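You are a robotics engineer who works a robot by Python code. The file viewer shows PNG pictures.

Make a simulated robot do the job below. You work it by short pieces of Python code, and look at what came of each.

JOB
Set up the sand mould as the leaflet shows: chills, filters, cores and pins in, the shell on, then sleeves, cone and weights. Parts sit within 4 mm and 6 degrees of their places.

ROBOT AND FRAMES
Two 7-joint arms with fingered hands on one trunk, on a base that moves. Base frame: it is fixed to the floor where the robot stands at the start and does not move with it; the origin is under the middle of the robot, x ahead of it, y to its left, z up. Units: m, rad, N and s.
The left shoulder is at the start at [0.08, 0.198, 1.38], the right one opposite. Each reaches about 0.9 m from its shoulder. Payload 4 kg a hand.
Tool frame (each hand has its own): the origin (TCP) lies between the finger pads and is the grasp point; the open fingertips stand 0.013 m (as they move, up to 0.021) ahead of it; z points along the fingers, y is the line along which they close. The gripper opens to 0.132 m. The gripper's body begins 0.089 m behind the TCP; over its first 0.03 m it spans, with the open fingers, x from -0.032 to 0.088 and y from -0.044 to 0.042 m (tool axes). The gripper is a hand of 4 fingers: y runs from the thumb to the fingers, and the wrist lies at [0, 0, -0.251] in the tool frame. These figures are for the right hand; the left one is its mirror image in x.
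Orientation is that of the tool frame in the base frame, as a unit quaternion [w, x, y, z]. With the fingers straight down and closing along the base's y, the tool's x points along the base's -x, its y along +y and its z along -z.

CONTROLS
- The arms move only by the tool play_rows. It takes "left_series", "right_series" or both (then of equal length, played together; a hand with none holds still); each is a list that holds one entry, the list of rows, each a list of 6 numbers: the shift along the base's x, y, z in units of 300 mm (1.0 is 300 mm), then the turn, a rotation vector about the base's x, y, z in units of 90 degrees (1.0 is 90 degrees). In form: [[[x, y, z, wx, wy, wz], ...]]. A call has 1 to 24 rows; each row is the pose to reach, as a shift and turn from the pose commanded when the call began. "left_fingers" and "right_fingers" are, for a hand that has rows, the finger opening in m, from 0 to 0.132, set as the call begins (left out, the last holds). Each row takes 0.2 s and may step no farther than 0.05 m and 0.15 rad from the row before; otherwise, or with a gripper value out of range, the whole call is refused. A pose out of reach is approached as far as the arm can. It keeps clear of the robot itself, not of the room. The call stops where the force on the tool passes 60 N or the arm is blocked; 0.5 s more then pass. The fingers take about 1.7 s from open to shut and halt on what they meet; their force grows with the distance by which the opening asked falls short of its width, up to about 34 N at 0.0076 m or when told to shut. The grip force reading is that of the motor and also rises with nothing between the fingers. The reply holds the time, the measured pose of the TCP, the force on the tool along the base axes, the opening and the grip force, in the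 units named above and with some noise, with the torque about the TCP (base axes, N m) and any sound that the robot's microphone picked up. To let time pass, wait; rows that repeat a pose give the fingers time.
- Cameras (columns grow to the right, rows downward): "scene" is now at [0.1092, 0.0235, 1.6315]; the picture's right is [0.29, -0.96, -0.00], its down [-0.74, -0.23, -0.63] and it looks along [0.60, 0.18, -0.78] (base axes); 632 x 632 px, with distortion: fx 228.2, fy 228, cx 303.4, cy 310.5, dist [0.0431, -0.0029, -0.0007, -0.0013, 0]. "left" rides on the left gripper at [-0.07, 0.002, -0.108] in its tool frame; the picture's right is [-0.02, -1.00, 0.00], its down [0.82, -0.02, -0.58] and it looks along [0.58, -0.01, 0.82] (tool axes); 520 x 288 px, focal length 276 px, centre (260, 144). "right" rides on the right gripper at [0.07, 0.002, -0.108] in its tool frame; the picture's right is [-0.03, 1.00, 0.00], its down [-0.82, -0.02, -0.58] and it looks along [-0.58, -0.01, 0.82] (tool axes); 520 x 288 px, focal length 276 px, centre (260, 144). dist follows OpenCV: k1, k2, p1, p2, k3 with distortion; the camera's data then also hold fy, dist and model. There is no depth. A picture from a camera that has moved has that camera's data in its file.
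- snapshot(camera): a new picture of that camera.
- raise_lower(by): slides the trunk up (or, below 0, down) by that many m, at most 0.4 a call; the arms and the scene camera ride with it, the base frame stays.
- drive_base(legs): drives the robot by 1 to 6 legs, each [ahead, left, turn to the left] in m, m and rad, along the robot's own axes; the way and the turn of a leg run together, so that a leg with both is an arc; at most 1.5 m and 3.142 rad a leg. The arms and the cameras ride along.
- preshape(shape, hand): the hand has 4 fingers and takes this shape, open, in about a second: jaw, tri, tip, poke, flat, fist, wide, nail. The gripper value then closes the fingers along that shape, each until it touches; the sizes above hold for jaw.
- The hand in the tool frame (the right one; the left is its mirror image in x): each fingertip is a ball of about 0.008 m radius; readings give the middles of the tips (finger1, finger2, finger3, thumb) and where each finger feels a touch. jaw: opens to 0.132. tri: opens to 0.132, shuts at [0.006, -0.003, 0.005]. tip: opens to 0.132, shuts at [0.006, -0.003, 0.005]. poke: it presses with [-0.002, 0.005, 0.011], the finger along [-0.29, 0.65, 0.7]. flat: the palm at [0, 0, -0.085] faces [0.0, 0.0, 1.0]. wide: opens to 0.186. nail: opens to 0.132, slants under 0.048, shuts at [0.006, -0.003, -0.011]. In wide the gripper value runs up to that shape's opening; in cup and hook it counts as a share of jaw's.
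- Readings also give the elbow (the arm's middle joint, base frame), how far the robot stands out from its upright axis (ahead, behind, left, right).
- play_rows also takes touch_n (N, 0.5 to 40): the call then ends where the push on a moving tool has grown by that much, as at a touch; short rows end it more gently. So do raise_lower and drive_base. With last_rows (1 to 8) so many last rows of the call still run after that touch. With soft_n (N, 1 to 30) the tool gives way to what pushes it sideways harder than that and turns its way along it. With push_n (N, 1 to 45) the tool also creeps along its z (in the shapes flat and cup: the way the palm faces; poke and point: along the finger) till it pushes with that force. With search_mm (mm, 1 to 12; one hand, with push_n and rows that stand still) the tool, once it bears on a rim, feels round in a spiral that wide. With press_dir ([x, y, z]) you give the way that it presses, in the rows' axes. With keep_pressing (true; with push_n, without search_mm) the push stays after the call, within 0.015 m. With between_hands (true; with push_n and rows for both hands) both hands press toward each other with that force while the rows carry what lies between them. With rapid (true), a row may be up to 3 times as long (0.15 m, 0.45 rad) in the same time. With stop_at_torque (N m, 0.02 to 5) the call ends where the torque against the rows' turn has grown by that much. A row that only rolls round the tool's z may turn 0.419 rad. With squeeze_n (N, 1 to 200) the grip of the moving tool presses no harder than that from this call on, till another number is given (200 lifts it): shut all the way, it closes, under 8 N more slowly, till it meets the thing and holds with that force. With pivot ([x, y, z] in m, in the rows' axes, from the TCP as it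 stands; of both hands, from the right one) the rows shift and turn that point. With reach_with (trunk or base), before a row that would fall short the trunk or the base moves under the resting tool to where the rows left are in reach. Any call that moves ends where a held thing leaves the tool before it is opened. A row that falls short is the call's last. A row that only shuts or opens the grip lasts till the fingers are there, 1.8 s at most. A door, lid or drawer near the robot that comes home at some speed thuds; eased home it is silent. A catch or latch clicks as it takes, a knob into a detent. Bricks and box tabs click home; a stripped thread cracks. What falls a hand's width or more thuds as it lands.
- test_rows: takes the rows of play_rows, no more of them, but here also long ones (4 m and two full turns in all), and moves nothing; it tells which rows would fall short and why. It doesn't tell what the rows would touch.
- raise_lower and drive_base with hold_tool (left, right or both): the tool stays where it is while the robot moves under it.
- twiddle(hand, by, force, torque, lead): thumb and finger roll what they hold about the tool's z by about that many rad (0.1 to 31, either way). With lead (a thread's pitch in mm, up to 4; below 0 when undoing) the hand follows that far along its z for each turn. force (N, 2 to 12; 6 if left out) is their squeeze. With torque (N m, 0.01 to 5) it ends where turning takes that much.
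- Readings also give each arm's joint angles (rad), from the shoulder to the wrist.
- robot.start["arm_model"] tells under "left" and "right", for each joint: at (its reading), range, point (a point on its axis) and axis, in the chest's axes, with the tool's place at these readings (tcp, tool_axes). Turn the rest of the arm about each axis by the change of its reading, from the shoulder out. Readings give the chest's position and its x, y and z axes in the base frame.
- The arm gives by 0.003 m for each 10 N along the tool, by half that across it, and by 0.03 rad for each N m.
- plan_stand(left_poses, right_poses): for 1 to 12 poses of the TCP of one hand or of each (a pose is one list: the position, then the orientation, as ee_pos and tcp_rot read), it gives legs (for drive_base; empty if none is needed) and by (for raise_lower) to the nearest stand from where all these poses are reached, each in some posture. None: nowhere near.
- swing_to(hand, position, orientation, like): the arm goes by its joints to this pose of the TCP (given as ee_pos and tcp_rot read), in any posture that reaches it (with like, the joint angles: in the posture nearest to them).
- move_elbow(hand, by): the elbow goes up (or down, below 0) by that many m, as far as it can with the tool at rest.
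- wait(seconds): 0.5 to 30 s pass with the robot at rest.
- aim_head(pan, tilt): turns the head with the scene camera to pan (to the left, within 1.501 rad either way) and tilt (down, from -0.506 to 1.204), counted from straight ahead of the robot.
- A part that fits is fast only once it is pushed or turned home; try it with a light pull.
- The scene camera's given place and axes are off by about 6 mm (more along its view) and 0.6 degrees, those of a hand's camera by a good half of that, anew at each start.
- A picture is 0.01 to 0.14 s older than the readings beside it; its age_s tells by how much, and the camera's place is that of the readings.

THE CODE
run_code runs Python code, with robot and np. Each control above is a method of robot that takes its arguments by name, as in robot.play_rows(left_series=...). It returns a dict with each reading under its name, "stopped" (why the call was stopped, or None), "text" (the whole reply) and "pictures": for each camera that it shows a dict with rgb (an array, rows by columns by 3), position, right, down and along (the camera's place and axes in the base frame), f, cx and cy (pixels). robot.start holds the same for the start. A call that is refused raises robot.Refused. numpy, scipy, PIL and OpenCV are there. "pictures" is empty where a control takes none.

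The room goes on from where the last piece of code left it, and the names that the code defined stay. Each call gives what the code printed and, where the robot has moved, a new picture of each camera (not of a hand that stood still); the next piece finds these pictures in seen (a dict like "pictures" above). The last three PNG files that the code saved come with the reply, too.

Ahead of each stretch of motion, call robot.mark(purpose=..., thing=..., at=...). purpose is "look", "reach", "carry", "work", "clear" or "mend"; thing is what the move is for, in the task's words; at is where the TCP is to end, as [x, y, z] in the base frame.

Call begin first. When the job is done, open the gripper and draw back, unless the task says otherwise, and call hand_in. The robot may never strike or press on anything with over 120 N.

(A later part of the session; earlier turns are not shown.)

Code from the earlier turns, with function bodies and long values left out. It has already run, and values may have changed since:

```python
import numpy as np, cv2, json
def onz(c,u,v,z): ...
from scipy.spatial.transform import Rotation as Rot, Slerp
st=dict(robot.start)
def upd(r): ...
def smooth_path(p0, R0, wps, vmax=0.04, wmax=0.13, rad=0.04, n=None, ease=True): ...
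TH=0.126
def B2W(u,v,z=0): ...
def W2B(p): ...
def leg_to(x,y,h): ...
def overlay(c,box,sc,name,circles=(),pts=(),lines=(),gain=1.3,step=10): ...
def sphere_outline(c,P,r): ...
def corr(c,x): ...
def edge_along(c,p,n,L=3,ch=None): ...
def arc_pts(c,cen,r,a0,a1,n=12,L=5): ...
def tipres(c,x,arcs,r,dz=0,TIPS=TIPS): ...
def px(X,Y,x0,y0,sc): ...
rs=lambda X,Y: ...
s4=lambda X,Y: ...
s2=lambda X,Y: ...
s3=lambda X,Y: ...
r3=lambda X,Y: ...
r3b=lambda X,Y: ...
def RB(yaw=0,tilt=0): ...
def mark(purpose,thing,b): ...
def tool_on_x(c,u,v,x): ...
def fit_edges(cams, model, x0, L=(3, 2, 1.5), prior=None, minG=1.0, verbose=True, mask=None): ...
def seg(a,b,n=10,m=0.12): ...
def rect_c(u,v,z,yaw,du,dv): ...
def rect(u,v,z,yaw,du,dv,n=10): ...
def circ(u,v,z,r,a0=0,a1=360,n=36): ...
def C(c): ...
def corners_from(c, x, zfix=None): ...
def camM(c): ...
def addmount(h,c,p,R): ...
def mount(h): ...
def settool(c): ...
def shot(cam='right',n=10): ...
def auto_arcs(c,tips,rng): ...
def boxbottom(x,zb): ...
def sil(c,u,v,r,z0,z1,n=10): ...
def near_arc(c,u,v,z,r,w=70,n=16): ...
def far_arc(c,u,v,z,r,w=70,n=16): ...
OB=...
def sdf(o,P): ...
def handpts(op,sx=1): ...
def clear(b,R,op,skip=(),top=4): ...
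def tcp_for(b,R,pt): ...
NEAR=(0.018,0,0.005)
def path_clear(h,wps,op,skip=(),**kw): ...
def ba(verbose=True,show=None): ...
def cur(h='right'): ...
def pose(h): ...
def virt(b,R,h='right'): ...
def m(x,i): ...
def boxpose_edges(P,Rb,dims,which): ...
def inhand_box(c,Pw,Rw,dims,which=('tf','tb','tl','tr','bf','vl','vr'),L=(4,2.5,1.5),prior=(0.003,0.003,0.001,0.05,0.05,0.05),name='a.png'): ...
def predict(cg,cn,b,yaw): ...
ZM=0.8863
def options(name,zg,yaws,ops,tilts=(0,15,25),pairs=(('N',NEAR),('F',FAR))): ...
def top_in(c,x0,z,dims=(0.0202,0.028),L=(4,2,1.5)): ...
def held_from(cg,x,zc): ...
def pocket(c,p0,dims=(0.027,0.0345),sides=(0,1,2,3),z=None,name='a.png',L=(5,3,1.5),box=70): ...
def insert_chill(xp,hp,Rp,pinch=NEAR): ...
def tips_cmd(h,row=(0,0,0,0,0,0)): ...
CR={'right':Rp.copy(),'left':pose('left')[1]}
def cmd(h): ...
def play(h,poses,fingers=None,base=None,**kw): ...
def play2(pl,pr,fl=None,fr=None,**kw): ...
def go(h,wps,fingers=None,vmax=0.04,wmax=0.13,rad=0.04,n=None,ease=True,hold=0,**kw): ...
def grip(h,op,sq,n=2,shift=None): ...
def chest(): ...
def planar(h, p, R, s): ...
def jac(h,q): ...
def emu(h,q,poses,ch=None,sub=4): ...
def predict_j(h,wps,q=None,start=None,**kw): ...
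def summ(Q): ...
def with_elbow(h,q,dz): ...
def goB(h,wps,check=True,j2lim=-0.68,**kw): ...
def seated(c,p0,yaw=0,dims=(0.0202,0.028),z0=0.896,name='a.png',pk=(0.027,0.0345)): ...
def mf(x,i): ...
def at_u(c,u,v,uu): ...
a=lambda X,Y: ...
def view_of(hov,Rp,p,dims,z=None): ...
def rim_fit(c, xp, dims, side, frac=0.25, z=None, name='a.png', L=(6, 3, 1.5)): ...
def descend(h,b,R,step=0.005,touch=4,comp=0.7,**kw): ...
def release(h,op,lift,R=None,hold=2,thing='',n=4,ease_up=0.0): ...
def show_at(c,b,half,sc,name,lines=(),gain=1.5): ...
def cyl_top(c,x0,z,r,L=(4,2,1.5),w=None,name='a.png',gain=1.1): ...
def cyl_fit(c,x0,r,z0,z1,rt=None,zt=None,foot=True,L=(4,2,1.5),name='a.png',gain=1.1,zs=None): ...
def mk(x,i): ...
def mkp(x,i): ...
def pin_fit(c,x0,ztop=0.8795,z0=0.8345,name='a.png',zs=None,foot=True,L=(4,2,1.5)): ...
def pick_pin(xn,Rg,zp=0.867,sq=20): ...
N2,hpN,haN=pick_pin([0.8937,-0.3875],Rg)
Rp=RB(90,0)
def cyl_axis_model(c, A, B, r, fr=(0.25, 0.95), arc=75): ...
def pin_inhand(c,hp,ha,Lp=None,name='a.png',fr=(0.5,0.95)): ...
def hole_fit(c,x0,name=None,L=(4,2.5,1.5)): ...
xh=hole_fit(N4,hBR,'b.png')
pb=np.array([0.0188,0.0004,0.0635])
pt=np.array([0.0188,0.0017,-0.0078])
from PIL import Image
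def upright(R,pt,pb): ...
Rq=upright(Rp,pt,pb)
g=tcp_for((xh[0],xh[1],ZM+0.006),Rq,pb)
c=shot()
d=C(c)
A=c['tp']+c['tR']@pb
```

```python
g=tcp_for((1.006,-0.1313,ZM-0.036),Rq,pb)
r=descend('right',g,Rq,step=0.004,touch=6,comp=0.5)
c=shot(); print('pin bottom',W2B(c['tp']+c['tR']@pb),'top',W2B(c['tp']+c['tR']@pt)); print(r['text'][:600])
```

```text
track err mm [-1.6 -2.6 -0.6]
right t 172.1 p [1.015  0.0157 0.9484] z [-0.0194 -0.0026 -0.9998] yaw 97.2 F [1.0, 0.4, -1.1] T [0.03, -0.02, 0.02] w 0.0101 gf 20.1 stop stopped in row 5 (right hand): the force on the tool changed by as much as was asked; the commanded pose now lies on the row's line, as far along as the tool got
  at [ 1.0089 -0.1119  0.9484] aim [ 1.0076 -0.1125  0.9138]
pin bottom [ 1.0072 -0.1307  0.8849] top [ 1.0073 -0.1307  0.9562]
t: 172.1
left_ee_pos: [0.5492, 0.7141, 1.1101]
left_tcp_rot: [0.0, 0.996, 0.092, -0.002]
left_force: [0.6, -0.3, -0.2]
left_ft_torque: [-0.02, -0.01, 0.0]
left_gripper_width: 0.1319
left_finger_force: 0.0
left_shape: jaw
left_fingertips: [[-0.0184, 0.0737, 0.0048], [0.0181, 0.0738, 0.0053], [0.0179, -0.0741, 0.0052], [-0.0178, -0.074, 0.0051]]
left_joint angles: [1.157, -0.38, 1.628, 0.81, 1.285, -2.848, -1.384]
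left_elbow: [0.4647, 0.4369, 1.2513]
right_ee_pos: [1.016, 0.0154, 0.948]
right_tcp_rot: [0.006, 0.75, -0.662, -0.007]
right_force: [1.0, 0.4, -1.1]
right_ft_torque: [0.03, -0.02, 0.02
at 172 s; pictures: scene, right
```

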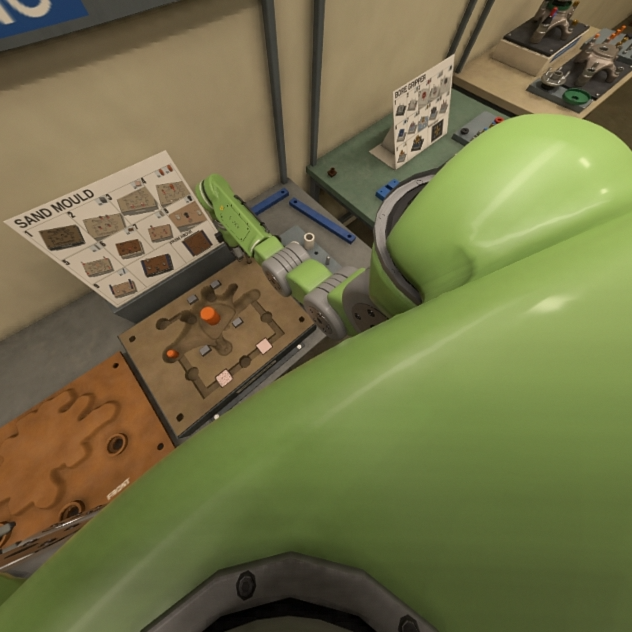

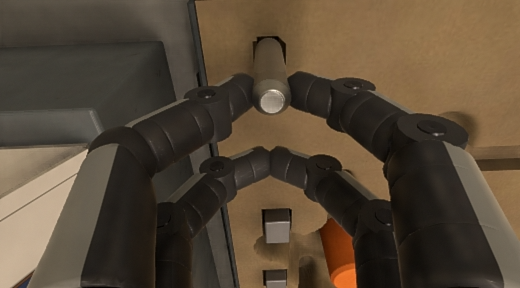

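```python
d=C(c); A=c['tp']+c['tR']@pb
show_at(c,(xh[0],xh[1],ZM),40,8,'a.png',[np.vstack([rect_c(xh[0],xh[1],ZM,-0.008,xh[2],xh[2])]*2)[:5],circ(*W2B(A),0.008)],gain=1.8)
show_at(c,(xh[0],xh[1],ZM),40,8,'b.png',[],gain=2.0)
print(W2B(cmd('right')[0]),W2B(c['tp']))
print(pin_inhand(c,hpN,haN,name='c.png'))
```

```text
[ 1.0084 -0.1111  0.9495] [ 1.0089 -0.1119  0.9484]
  n 72 med|res| 0.32 out 14
  pin fit mm [-0.8 -0.7 -2.4  0.1 61.8]
(array([ 0.0194,  0.0017, -0.0078]), array([0.0211, 0.0005, 0.054 ]))
at 172 s; pictures: scene, a.png, b.png, c.png
```

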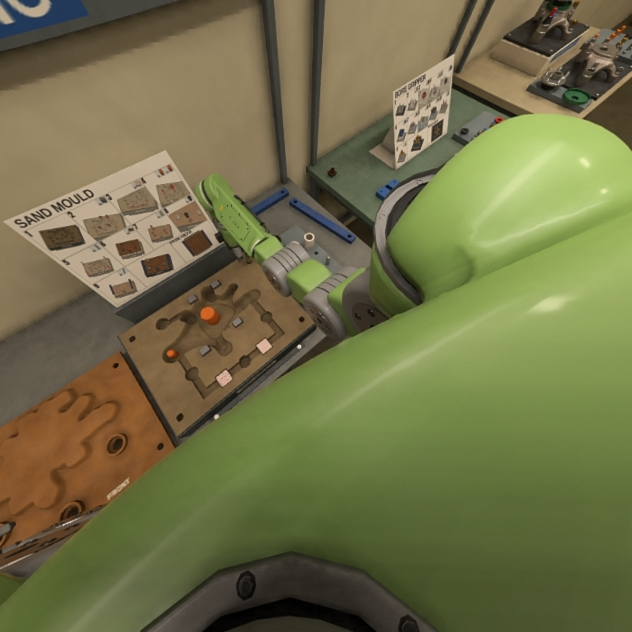

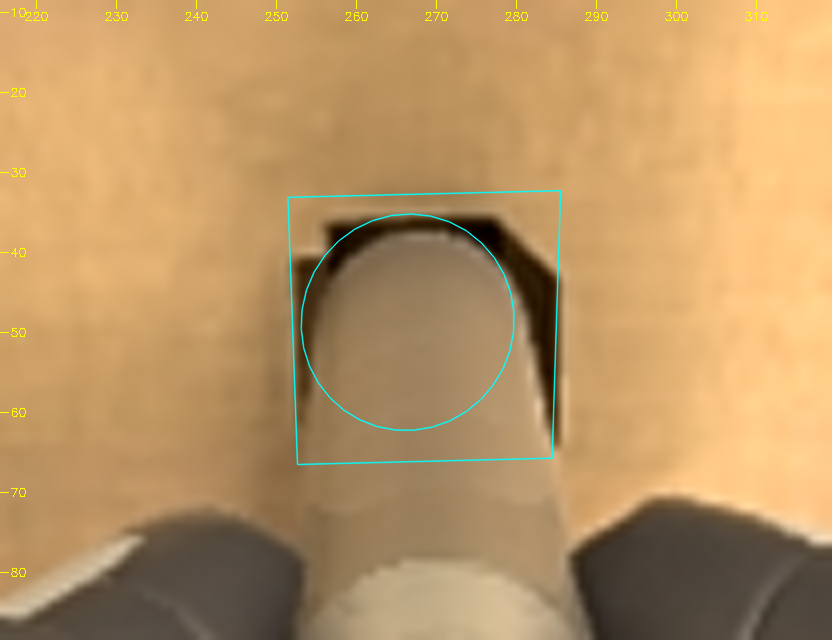

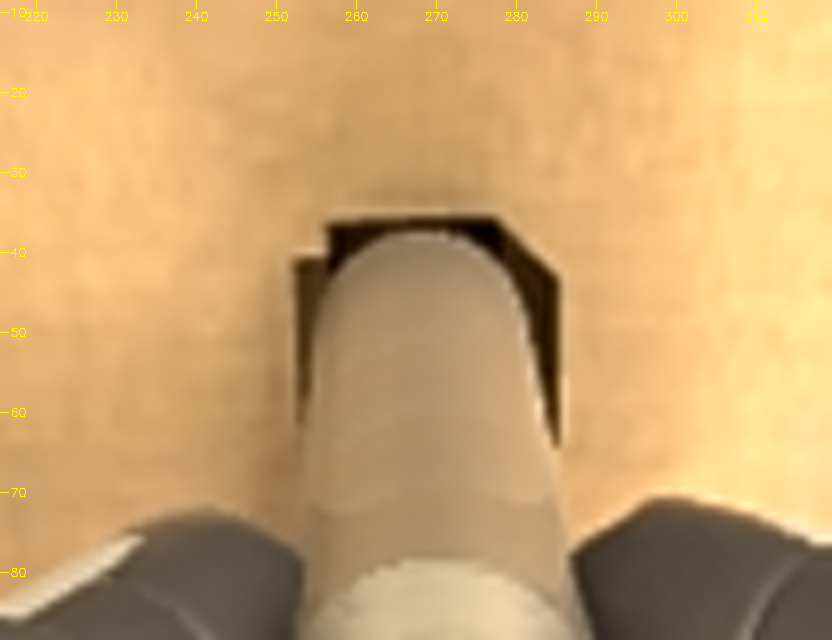

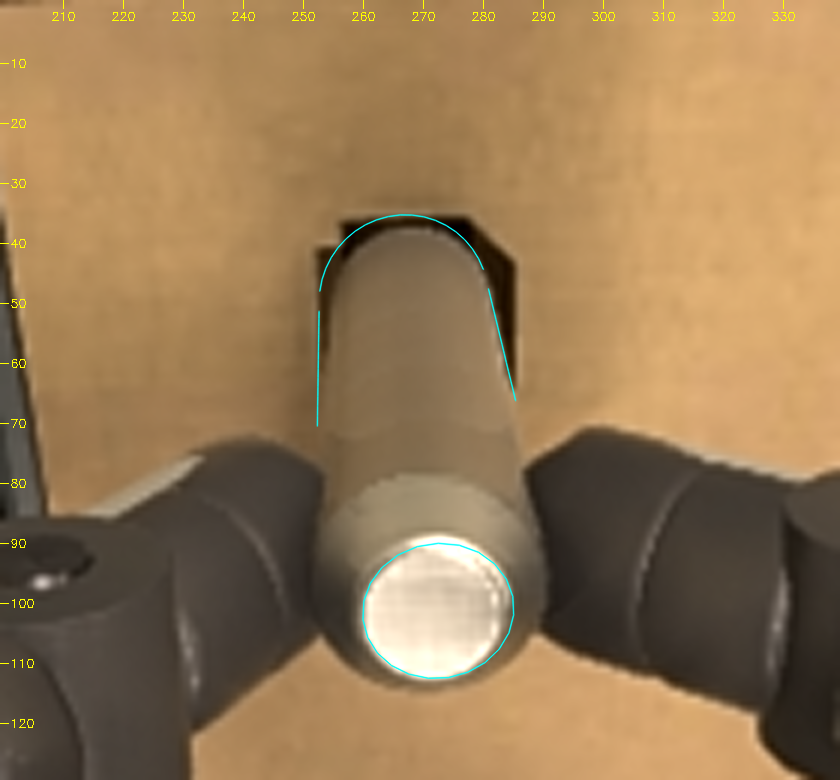

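```python
g=np.array([1.0078,-0.1106,0.914])
r=descend('right',g,Rq,step=0.004,touch=9,comp=0.0)
c=shot(); print('pin bottom',W2B(c['tp']+c['tR']@pb),'top',W2B(c['tp']+c['tR']@pt))
show_at(c,(xh[0],xh[1],ZM),50,6,'b.png',[],gain=2.0)
```

```text
track err mm [ 0.5 -0.8 -1.1]
right t 174.6 p [1.0151 0.016  0.9227] z [-0.0138 -0.0046 -0.9999] yaw 97.2 F [0.3, 1.3, 2.0] T [-0.01, 0.0, -0.02] w 0.0101 gf 19.6 stop stopped in row 9 (right hand): the force on the tool changed by as much as was asked; the commanded pose now lies on the row's line, as far along as the tool got
  at [ 1.0091 -0.1117  0.9227] aim [ 1.0078 -0.1106  0.914 ]
pin bottom [ 1.0077 -0.1306  0.8593] top [ 1.0075 -0.1304  0.9306]
at 175 s; pictures: scene, right, b.png
```

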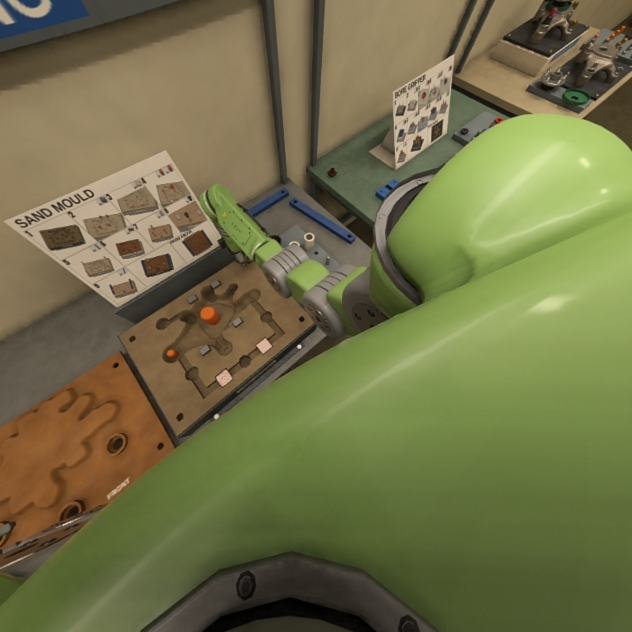

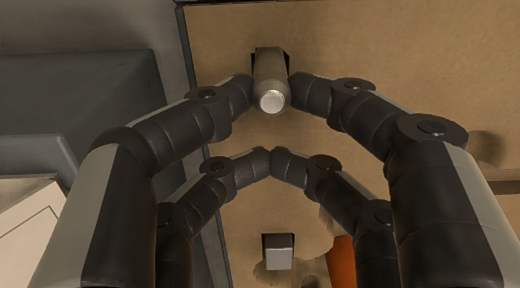

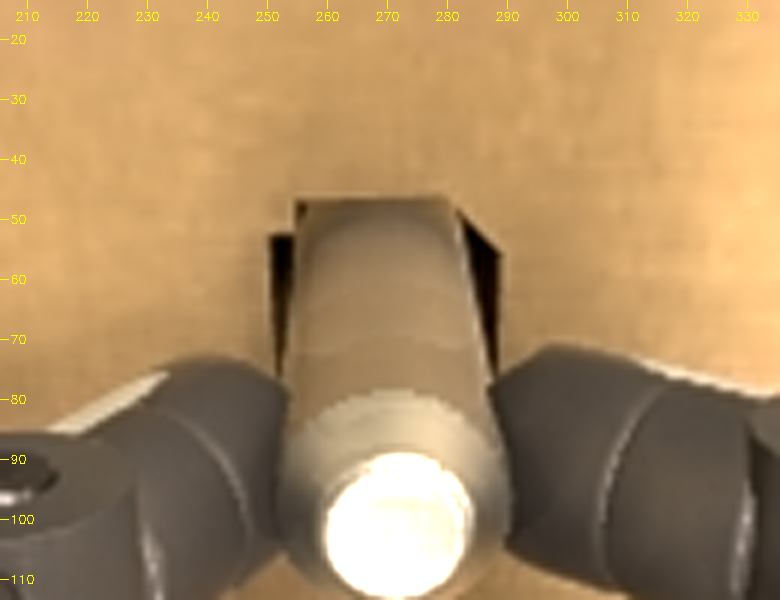

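```python
r=release('right',0.028,(0,-0.005,0.06),thing='first pin')
c=shot(); x=pin_fit(c,(1.0068,-0.130),ztop=0.931,z0=ZM,zs=(ZM+0.004,0.922)); PBR=x
OB['pBR']=('cyl',x[0],x[1],0.008,0.932)
for yaw in (165,172,180):
    R=RB(yaw,0); g=tcp_for((0.8925,-0.3158,0.867),R,NEAR)
    print(yaw,g,clear(g,R,0.028,skip=('p3',)),summ(predict_j('right',[(g+[0,0,0.1],R),(g,R)])))
```

```text
right t 177.0 p [1.0136 0.0098 0.9801] z [-0.0124 -0.0013 -0.9999] yaw 97.2 F [0.0, 0.5, 0.0] T [-0.02, 0.0, -0.01] w 0.0277 gf 0.1 stop None
  n 44 med|res| 0.26 out 8
  axis [ 1.0057 -0.1304]
165 [ 0.8751 -0.3111  0.872 ] [('p4', 16.4), ('tray', 21.5), ('s2', 21.9), ('s3', 28.9)] j2min -0.07 j3 0.52..0.99 j4min 0.81 |j5|max 2.53 |j6|max 2.30 j7 -2.53..-0.83 end [ 0.45  0.02  0.72  0.83  2.53  1.91 -2.37]
172 [ 0.8747 -0.3133  0.872 ] [('p4', 16.2), ('tray', 21.5), ('s2', 24.5), ('s1', 27.0)] j2min -0.07 j3 0.52..1.01 j4min 0.81 |j5|max 2.53 |j6|max 2.29 j7 -2.66..-0.84 end [ 0.45  0.02  0.74  0.82  2.53  1.91 -2.5 ]
180 [ 0.8745 -0.3158  0.872 ] [('p4', 15.2), ('s1', 21.2), ('tray', 21.5), ('s2', 27.5)] j2min -0.08 j3 0.52..1.02 j4min 0.79 |j5|max 2.53 |j6|max 2.29 j7 -2.79..-0.84 end [ 0.45  0.01  0.75  0.79  2.53  1.9  -2.64]
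at 177 s; pictures: scene, right, a.png
```

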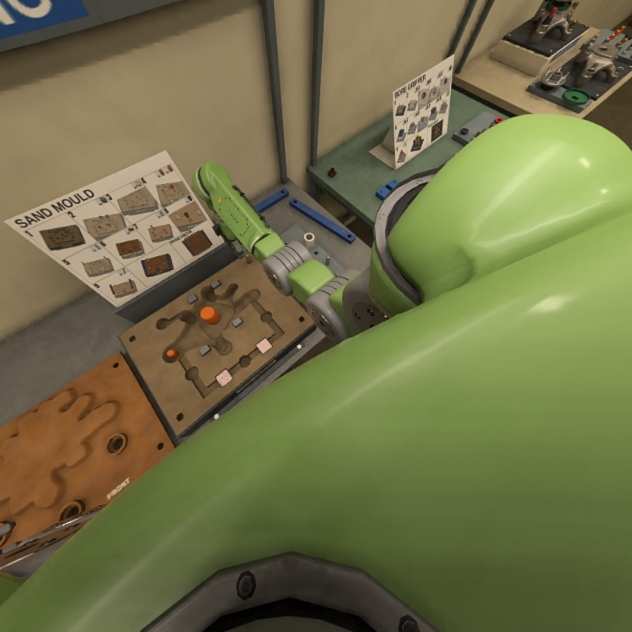

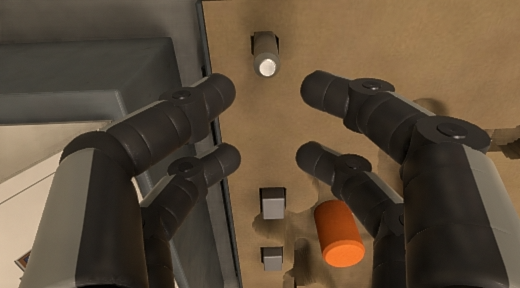

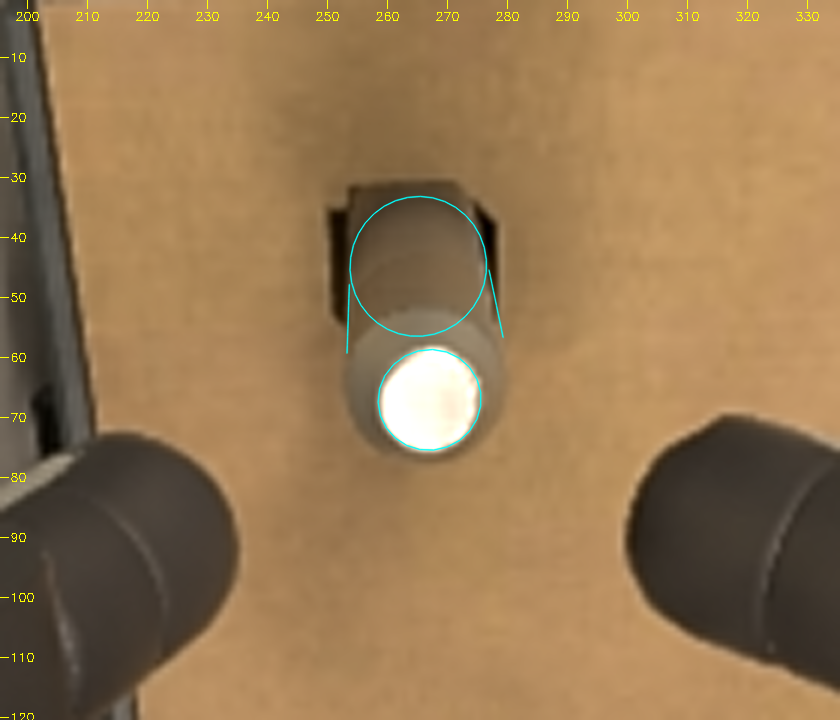

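```python
Rg=RB(165,0); g=tcp_for((0.8925,-0.3158,0.867),Rg,NEAR)
mark('reach','second pin',g)
goB('right',[(g+[0.01,0.03,0.105],RB(155,0)),(g+[0,0,0.04],Rg)],vmax=0.035,wmax=0.14,rad=0.05)
c=shot(); xn=pin_fit(c,(0.8925,-0.3158))
```

```text
pred j2min -0.07 j3 0.54..0.97 j4min 0.82 |j5|max 2.45 |j6|max 2.32 j7 -2.45..-0.89 end [ 0.45 -0.03  0.84  0.87  2.45  2.06 -2.45]
right t 180.4 p [ 0.9075 -0.2008  0.9116] z [ 0.0021 -0.0021 -1.    ] yaw 172.1 F [-0.5, 0.5, 0.4] T [0.0, 0.01, 0.02] w 0.0277 gf 0.1 stop None
  bench [ 0.8751 -0.3133  0.9116] aim [ 0.8751 -0.3111  0.912 ] q [0.445, -0.038, 0.84, 0.873, 2.447, 2.056, -2.445]
  n 44 med|res| 0.42 out 9
  axis [ 0.8934 -0.3169]
at 180 s; pictures: scene, right, a.png
```

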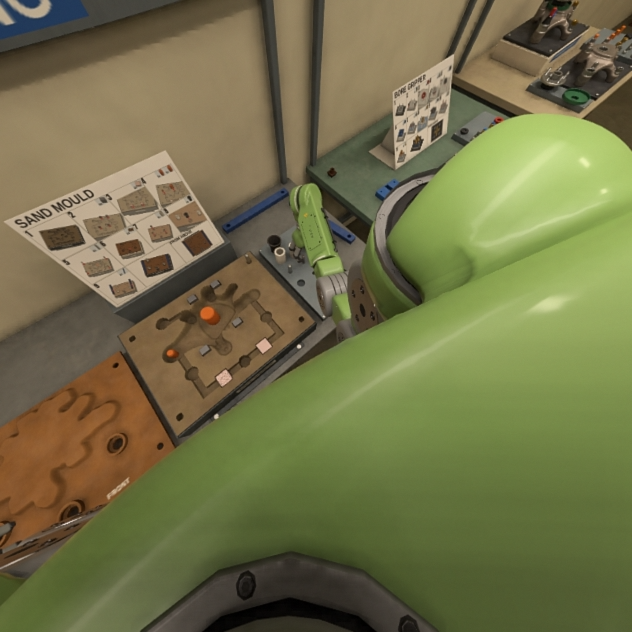

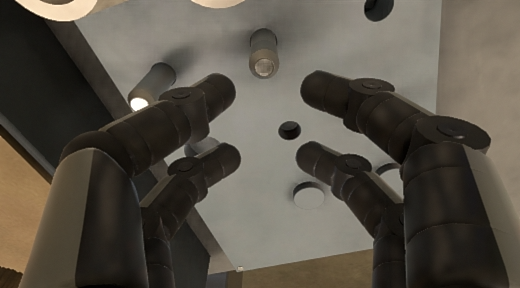

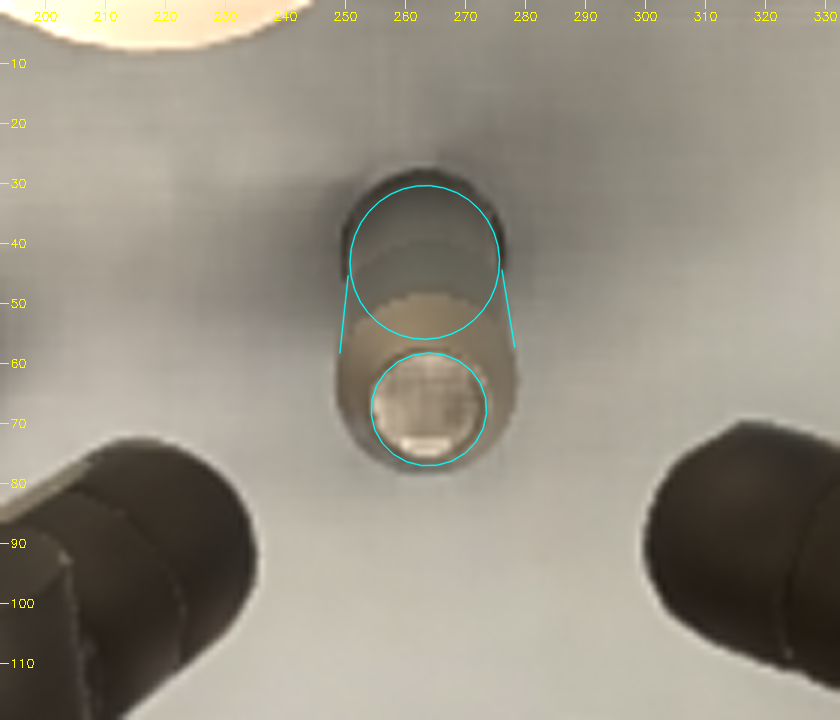

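```python
def pick_pin(xn,Rg,zp=0.867,sq=20):
    g=tcp_for((xn[0],xn[1],zp),Rg,NEAR)
    goB('right',[(g,Rg)],vmax=0.015)
    c=shot(); x=pin_fit(c,xn,name=None,zs=(0.838,0.858))
    pn=W2B(c['tp']+c['tR']@np.array(NEAR)); s=np.array([x[0]-pn[0],x[1]-pn[1],0]); print('  off mm',np.round(s*1000,1))
    e=W2B(c['tp']-cmd('right')[0]); s2=s+0.5*np.array([e[0],e[1],0]); print('  track',np.round(e*1000,1),'shift',np.round(s2*1000,1))
    if np.linalg.norm(s2)>0.003: raise Exception('off')
    big=np.linalg.norm(s2)>0.0012
    grip('right',0.004,sq,shift=B2W(*s2) if big else None,n=3 if big else 2)
    c=shot(); x=pin_fit(c,x,zs=(0.838,0.856))
    return c,c['tR'].T@(B2W(x[0],x[1],0.8795)-c['tp']),c['tR'].T@np.array([0,0,-1.])
c,hpN,haN=pick_pin((0.8930,-0.3162),Rg); print(hpN,haN)
```

```text
pred j2min -0.02 j3 0.72..0.82 j4min 0.83 |j5|max 2.52 |j6|max 2.04 j7 -2.44..-2.37 end [ 0.45  0.03  0.72  0.83  2.52  1.91 -2.37]
right t 181.8 p [ 0.9071 -0.2005  0.8725] z [ 0.0018 -0.0029 -1.    ] yaw 172.1 F [0.5, 0.0, 0.0] T [0.0, -0.01, 0.02] w 0.0277 gf 0.0 stop None
  bench [ 0.8747 -0.3129  0.8725] aim [ 0.8756 -0.3115  0.872 ] q [0.447, 0.016, 0.721, 0.838, 2.524, 1.913, -2.37]
  n 44 med|res| 0.42 out 6
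  axis [ 0.8927 -0.3159]
  off mm [0.7 1.7 0. ]
  track [-1.1 -1.1  0.5] shift [0.1 1.2 0. ]
right t 183.5 p [ 0.9069 -0.2     0.8721] z [ 0.0011 -0.0018 -1.    ] yaw 172.1 F [0.9, 0.8, 0.3] T [0.08, 0.01, 0.0] w 0.011 gf 20.4 stop None
  tips [[0.0172, 0.0139, 0.0042], [-0.0178, 0.0049, 0.0013], [-0.018, -0.0049, 0.0018], [0.0183, -0.0129, 0.0047]] touch [[0.0183, 0.0087, 0.0036], None, None, [0.0184, -0.007, 0.0051]]
  n 44 med|res| 0.62 out 15
  axis [ 0.892  -0.3174]
[ 0.0181  0.0003 -0.0074] [-0.0013 -0.0016  1.    ]
at 183 s; pictures: scene, right, a.png
```

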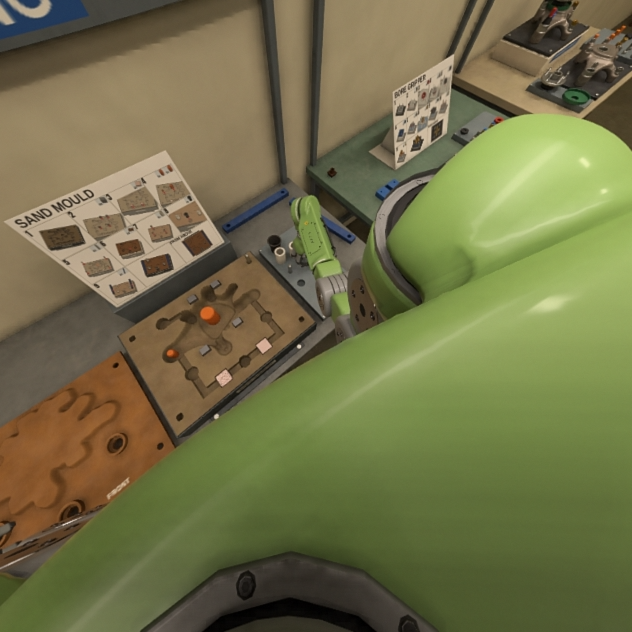

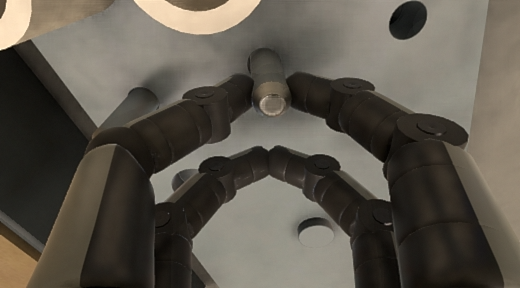

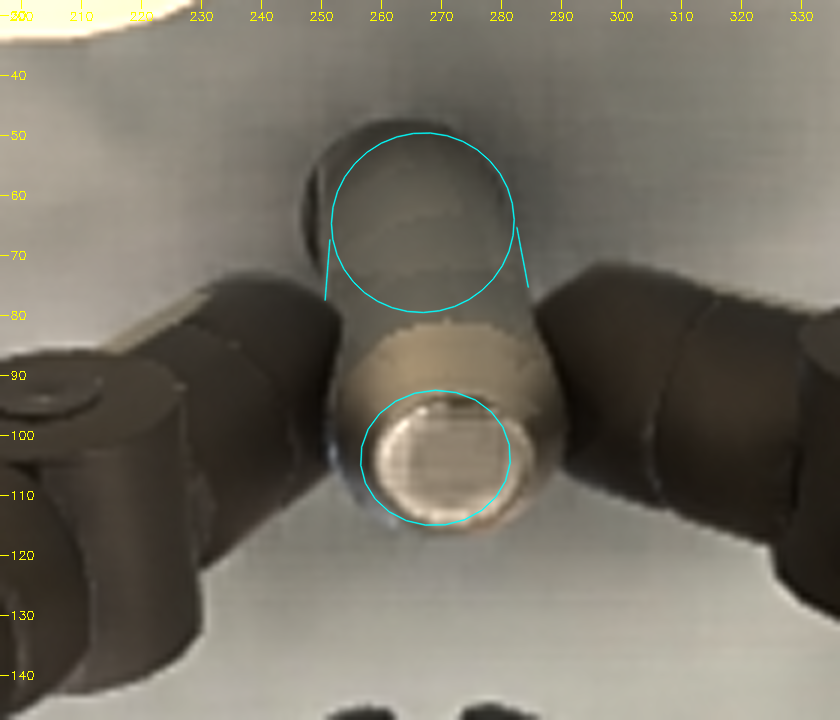

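```python
OB.pop('p3',None)
mark('carry','second pin to the front right hole',(0.69,-0.13,0.923))
b=W2B(cmd('right')[0]); b[1]+=0.0008
goB('right',[(b+[0,0,0.05],Rg),(b+[-0.03,0.0,0.125],RB(150,0))],vmax=0.025,rad=0.03)
c=shot(); pt,pb=pin_inhand(c,np.array([0.018,0.0017,-0.0074]),np.array([0,-0.02,1.]),Lp=0.0705); print(pt,pb)
c0,Rc=chest(); 
for du,dv in ((-0.05,0.13),(-0.06,0.14),(-0.04,0.14)):
    s=B2W(du,dv,0); p0,R0=pose('right'); ch=(c0+s,Rc); print('stand',du,dv)
    for yaw in (60,90,120,150):
        R=RB(yaw,0); g=tcp_for((0.6866,-0.133,0.859),R,pb)
        ps=smooth_path(p0+s,R0,[(B2W(*(g+[0,0,0.07])),R),(B2W(*g),R)],n=30)
        print(' ',yaw,summ(emu('right',st['right_joint angles'],ps,ch)))
```

```text
pred j2min -0.21 j3 0.75..1.13 j4min 0.84 |j5|max 2.50 |j6|max 2.41 j7 -2.47..-2.40 end [ 0.48 -0.21  1.13  0.96  2.23  2.41 -2.44]
right t 185.2 p [ 0.8771 -0.2029  0.9982] z [-0.0048  0.0027 -1.    ] yaw 157.5 F [0.6, -0.3, -1.1] T [0.05, 0.02, 0.02] w 0.0106 gf 20.0 stop None
  bench [ 0.8446 -0.3115  0.9982] aim [ 0.8455 -0.3112  0.997 ] q [0.476, -0.209, 1.136, 0.958, 2.22, 2.417, -2.452]
  n 72 med|res| 0.13 out 6
  pin fit mm [ 0.9  0.2  0.4  0.8 70. ]
[ 0.0171  0.0015 -0.0074] [ 0.0176 -0.0005  0.0631]
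stand -0.05 0.13
  60 j2min -0.54 j3 0.65..1.14 j4min 0.96 |j5|max 2.24 |j6|max 2.68 j7 -2.43..-0.82 end [ 0.44 -0.43  0.65  1.65  2.24  2.39 -0.82]
  90 j2min -0.63 j3 0.79..1.16 j4min 0.96 |j5|max 2.28 |j6|max 2.60 j7 -2.43..-1.31 end [ 0.45 -0.53  0.79  1.58  2.28  2.32 -1.31]
  120 j2min -0.70 j3 0.92..1.21 j4min 0.96 |j5|max 2.33 |j6|max 2.52 j7 -2.44..-1.81 end [ 0.47 -0.63  0.92  1.51  2.33  2.26 -1.81]
  150 j2min -0.77 j3 1.04..1.29 j4min 0.96 |j5|max 2.37 |j6|max 2.46 j7 -2.50..-2.32 end [ 0.5  -0.71  1.04  1.43  2.37  2.2  -2.32]
stand -0.06 0.14
  60 j2min -0.50 j3 0.66..1.13 j4min 0.96 |j5|max 2.24 |j6|max 2.68 j7 -2.43..-0.83 end [ 0.46 -0.39  0.66  1.6   2.24  2.38 -0.83]
  90 j2min -0.58 j3 0.79..1.15 j4min 0.96 |j5|max 2.29 |j6|max 2.59 j7 -2.43..-1.32 end [ 0.46 -0.49  0.79  1.53  2.29  2.32 -1.32]
  120 j2min -0.65 j3 0.92..1.21 j4min 0.96 |j5|max 2.33 |j6|max 2.52 j7 -2.44..-1.82 end [ 0.48 -0.58  0.92  1.46  2.33  2.26 -1.82]
  150 j2min -0.72 j3 1.04..1.28 j4min 0.96 |j5|max 2.37 |j6|max 2.46 j7 -2.50..-2.34 end [ 0.51 -0.66  1.04  1.38  2.37  2.2  -2.34]
stand -0.04 0.14
  60 j2min -0.56 j3 0.66..1.14 j4min 0.96 |j5|max 2.24 |j6|max 2.68 j7 -2.43..-0.86 end [ 0.49 -0.45  0.66  1.66  2.24  2.38 -0.86]
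  90 j2min -0.65 j3 0.80..1.16 j4min 0.96 |j5|max 2.29 |j6|max 2.59 j7 -2.44..-1.35 end [ 0.49 -0.55  0.8   1.59  2.29  2.32 -1.35]
  120 j2min -0.72 j3 0.93..1.22 j4min 0.96 |j5|max 2.33 |j6|max 2.52 j7 -2.45..-1.85 end [ 0.52 -0.65  0.93  1.51  2.33  2.25 -1.85]
  150 j2min -0.79 j3 1.05..1.29 j4min 0.96 |j5|max 2.37 |j6|max 2.46 j7 -2.53..-2.37 end [ 0.55 -0.72  1.05  1.43  2.37  2.19 -2.37]
at 185 s; pictures: scene, right, a.png
```

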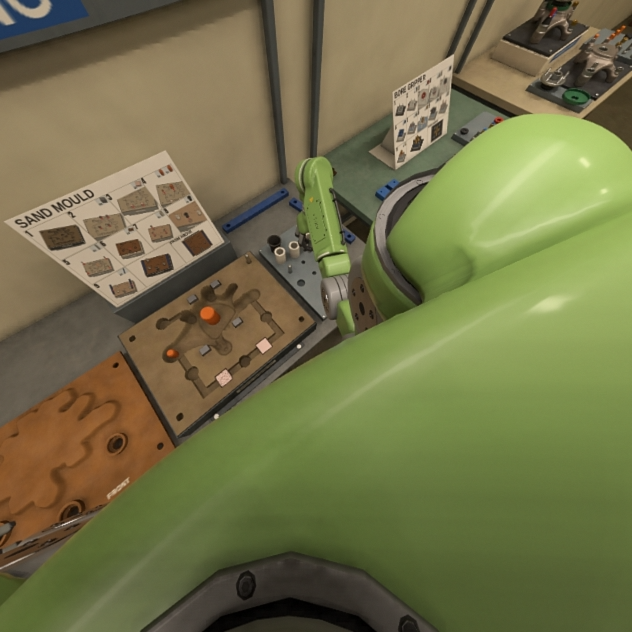

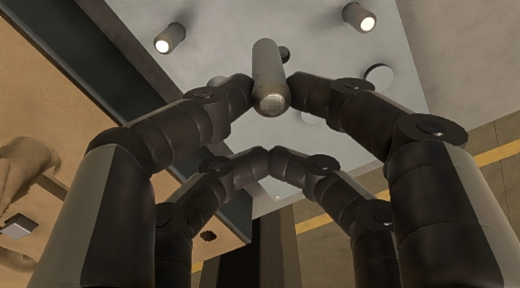

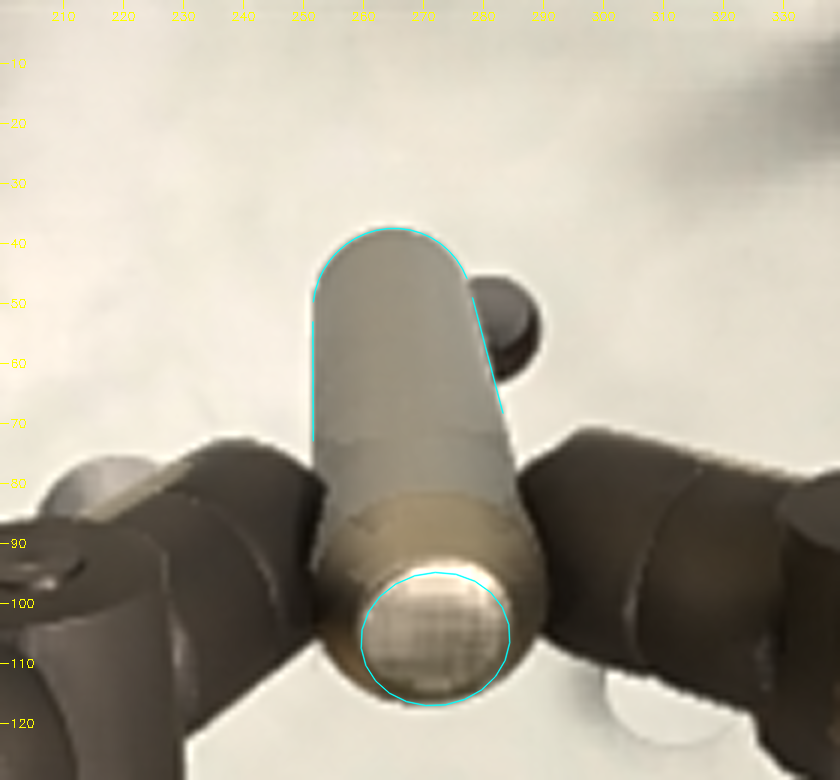

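```python
pt=np.array([0.0178,0.0015,-0.0074])
def drive_to(u,v,hd=None,**kw):
    P=B2W(u,v,0); r=upd(robot.drive_base(legs=[leg_to(P[0],P[1],TH if hd is None else hd)],**kw))
    for h in ('left','right'): CR[h]=pose(h)[1]
    x,y,hh=st['robot x, y, heading']; print('  robot bench',W2B(np.array([x,y,0]))[:2],'heading',hh,'stop',r['stopped']); return r
r=drive_to(0.34,0.21)
Rq=upright(RB(60,0),pt,pb)
g=tcp_for((0.6866,-0.133,ZM+0.025),Rq,pb); side=W2B(Rq[:,1]); print(g,side)
side=side*np.sign(side[0])
goB('right',[(g+0.03*side,Rq)],vmax=0.035,wmax=0.14)
c=shot(); xh=hole_fit(c,(0.6866,-0.133),name='a.png'); pt2,pb2=pin_inhand(c,pt,(pb-pt)/np.linalg.norm(pb-pt),Lp=0.0705,name='b.png'); print(pt2,pb2)
```

```text
robot bench [0.338  0.2094] heading 0.13 stop None
[ 0.6966 -0.1182  0.9743] [-0.8656  0.4998  0.029 ]
  pred j2min -0.39 j3 0.91..1.12 j4min 0.97 |j5|max 2.22 |j6|max 2.62 j7 -2.38..-1.01 end [ 0.46 -0.39  0.91  1.43  2.06  2.62 -1.01]
right t 190.2 p [ 0.7332 -0.0423  0.9724] z [-0.0263  0.0075 -0.9996] yaw 67.4 F [-0.2, 0.1, -1.8] T [0.0, -0.02, -0.02] w 0.0106 gf 19.9 stop None
  bench [ 0.7221 -0.1341  0.9724] aim [ 0.7226 -0.1332  0.9735] q [0.457, -0.4, 0.911, 1.443, 2.059, 2.621, -1.014]
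  n 32 med|res| 0.09 out 0
  hole [ 0.6866 -0.1336  0.0195]
  n 72 med|res| 0.11 out 6
  pin fit mm [-0.6  0.1 -0.  -0.  70. ]
[ 0.0184  0.0014 -0.0074] [ 0.0177 -0.0005  0.0631]
at 190 s; pictures: scene, right, left, a.png, b.png
```

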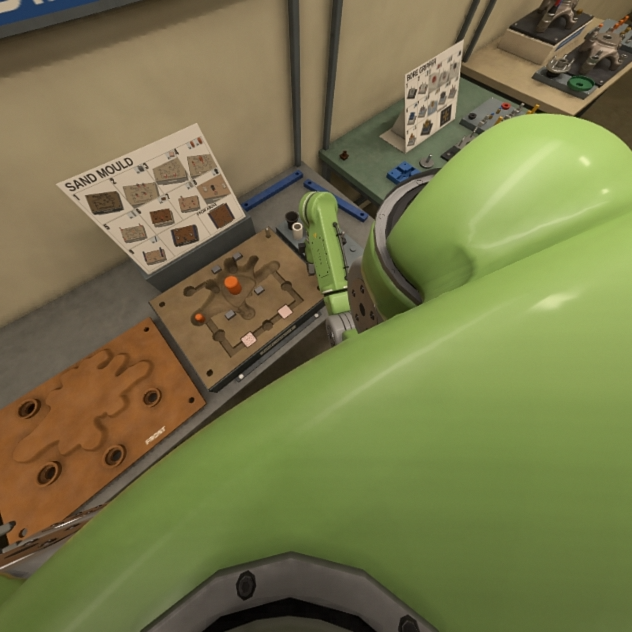

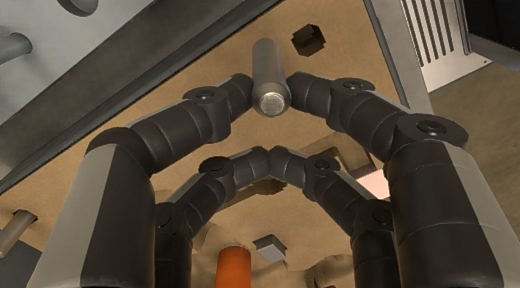

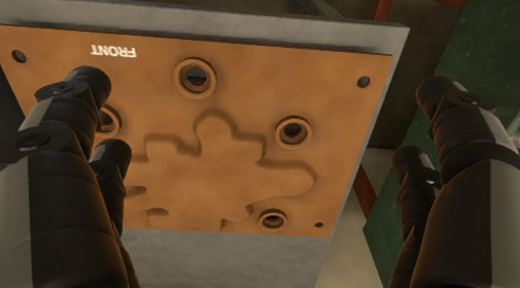

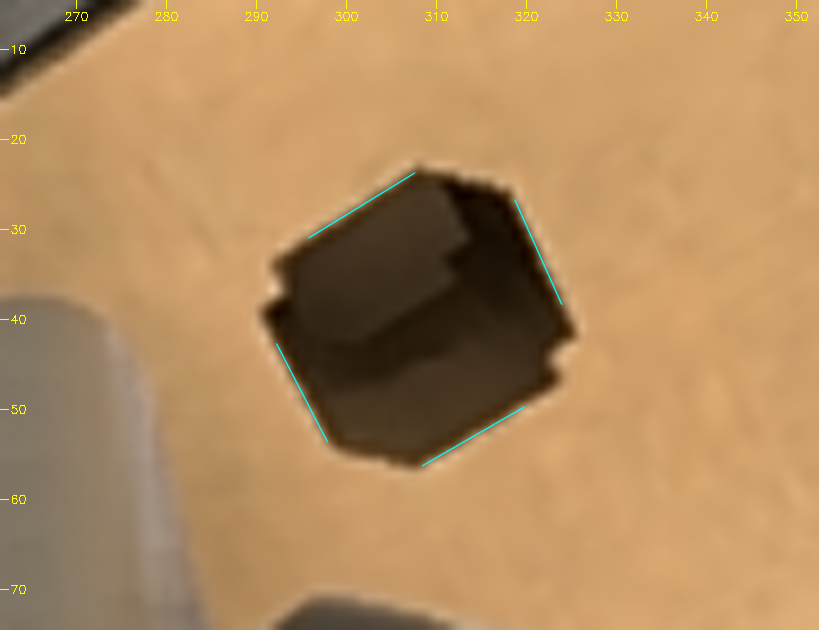

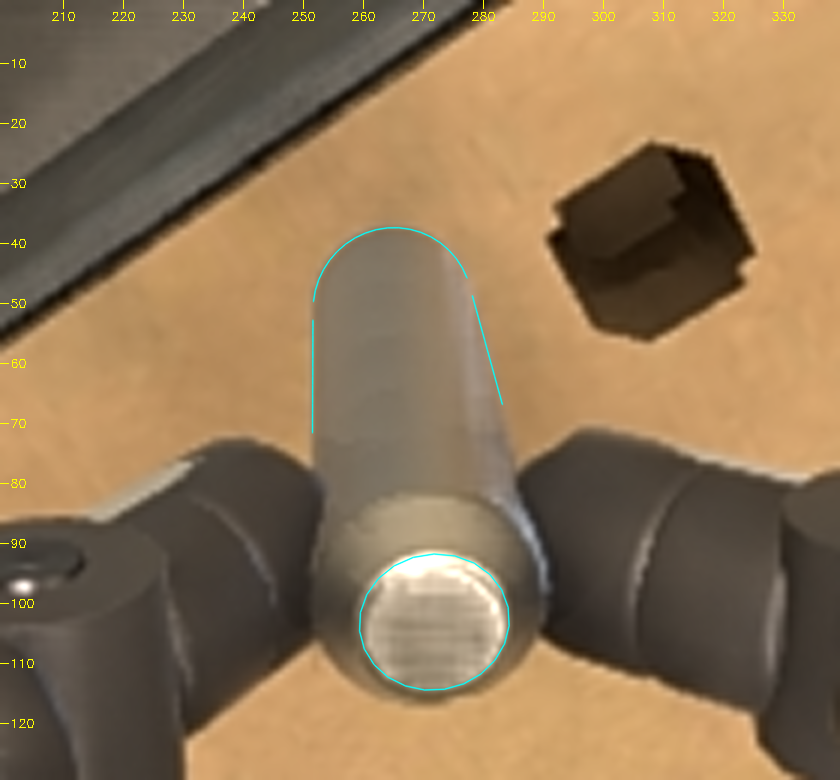

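```python
L5=shot('left'); S11=shot('scene')
pt,pb=pt2,pb2
Rq=upright(RB(60,0),pt,pb)
def over_hole(xh,Rq,pb):
    g=tcp_for((xh[0],xh[1],ZM+0.005),Rq,pb)
    goB('right',[(g+[0,0,0.014],Rq),(g,Rq)],vmax=0.012,rad=0.01)
    c=shot(); A=c['tp']+c['tR']@pb; print('pin bottom',W2B(A),'hole',xh[:2],'cmd',W2B(cmd('right')[0]))
    show_at(c,(xh[0],xh[1],ZM),40,8,'a.png',[np.vstack([rect_c(xh[0],xh[1],ZM,-0.008,xh[2],xh[2])]*2)[:5],circ(*W2B(A),0.008)],gain=1.8)
    return c
c=over_hole(xh,Rq,pb)
```

```text
pred j2min -0.49 j3 0.84..0.91 j4min 1.45 |j5|max 2.11 |j6|max 2.62 j7 -1.01..-0.94 end [ 0.44 -0.47  0.84  1.55  2.11  2.55 -0.94]
right t 191.6 p [ 0.7062 -0.0316  0.9548] z [-0.0304 -0.0021 -0.9995] yaw 67.2 F [-0.9, -0.2, -1.8] T [0.0, -0.02, 0.01] w 0.0106 gf 20.0 stop None
  bench [ 0.6966 -0.1201  0.9548] aim [ 0.6968 -0.1183  0.9542] q [0.445, -0.475, 0.845, 1.557, 2.105, 2.553, -0.949]
pin bottom [ 0.6863 -0.1355  0.8919] hole [ 0.6866 -0.1336] cmd [ 0.6967 -0.1182  0.9543]
at 192 s; pictures: scene, right, a.png
```

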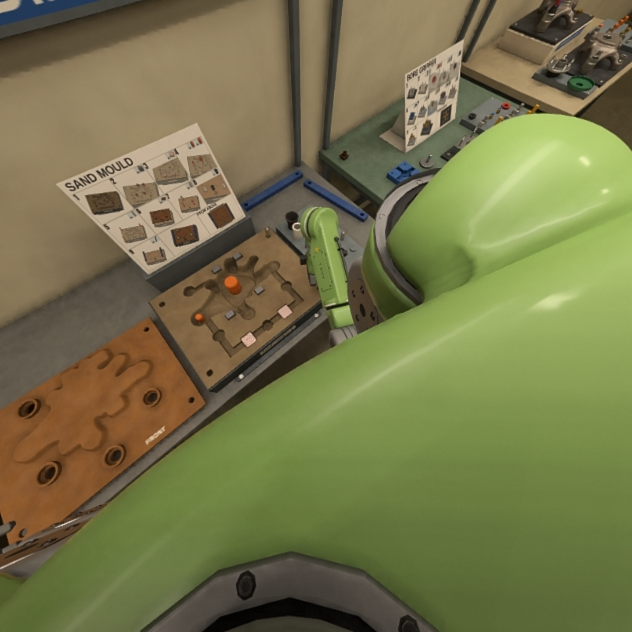

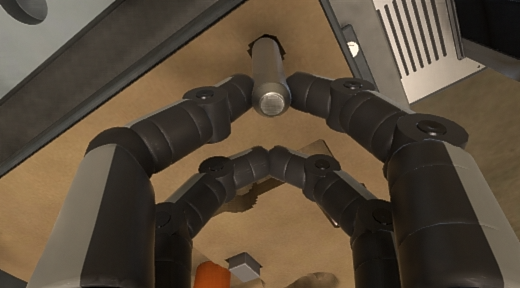

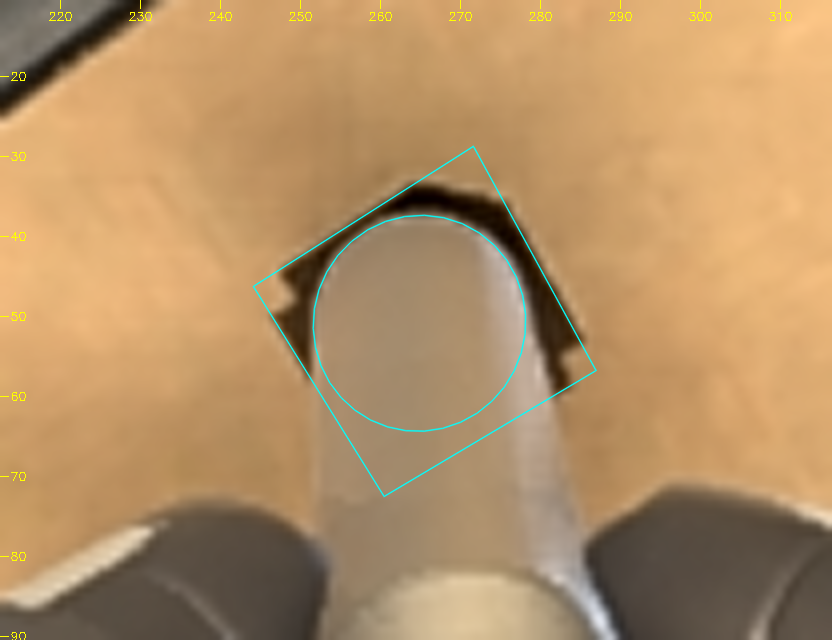

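```python
g=tcp_for((xh[0],xh[1],ZM-0.033),Rq,pb)
r=descend('right',g,Rq,step=0.004,touch=10,comp=0.6)
c=shot(); print('pin bottom',W2B(c['tp']+c['tR']@pb),'top',W2B(c['tp']+c['tR']@pt))
show_at(c,(xh[0],xh[1],ZM),50,6,'b.png',[],gain=2.0)
```

```text
track err mm [-0.  -1.8  0.5]
right t 194.6 p [ 0.706  -0.0289  0.923 ] z [-0.0313 -0.0041 -0.9995] yaw 67.3 F [0.2, 1.3, 2.7] T [-0.08, 0.01, -0.03] w 0.0098 gf 20.3 stop stopped in row 11 (right hand): the force on the tool changed by as much as was asked; the commanded pose now lies on the row's line, as far along as the tool got
  at [ 0.6968 -0.1174  0.923 ] aim [ 0.6968 -0.1183  0.9162]
pin bottom [ 0.6864 -0.133   0.8602] top [ 0.6866 -0.1327  0.9307]
at 195 s; pictures: scene, right, b.png
```

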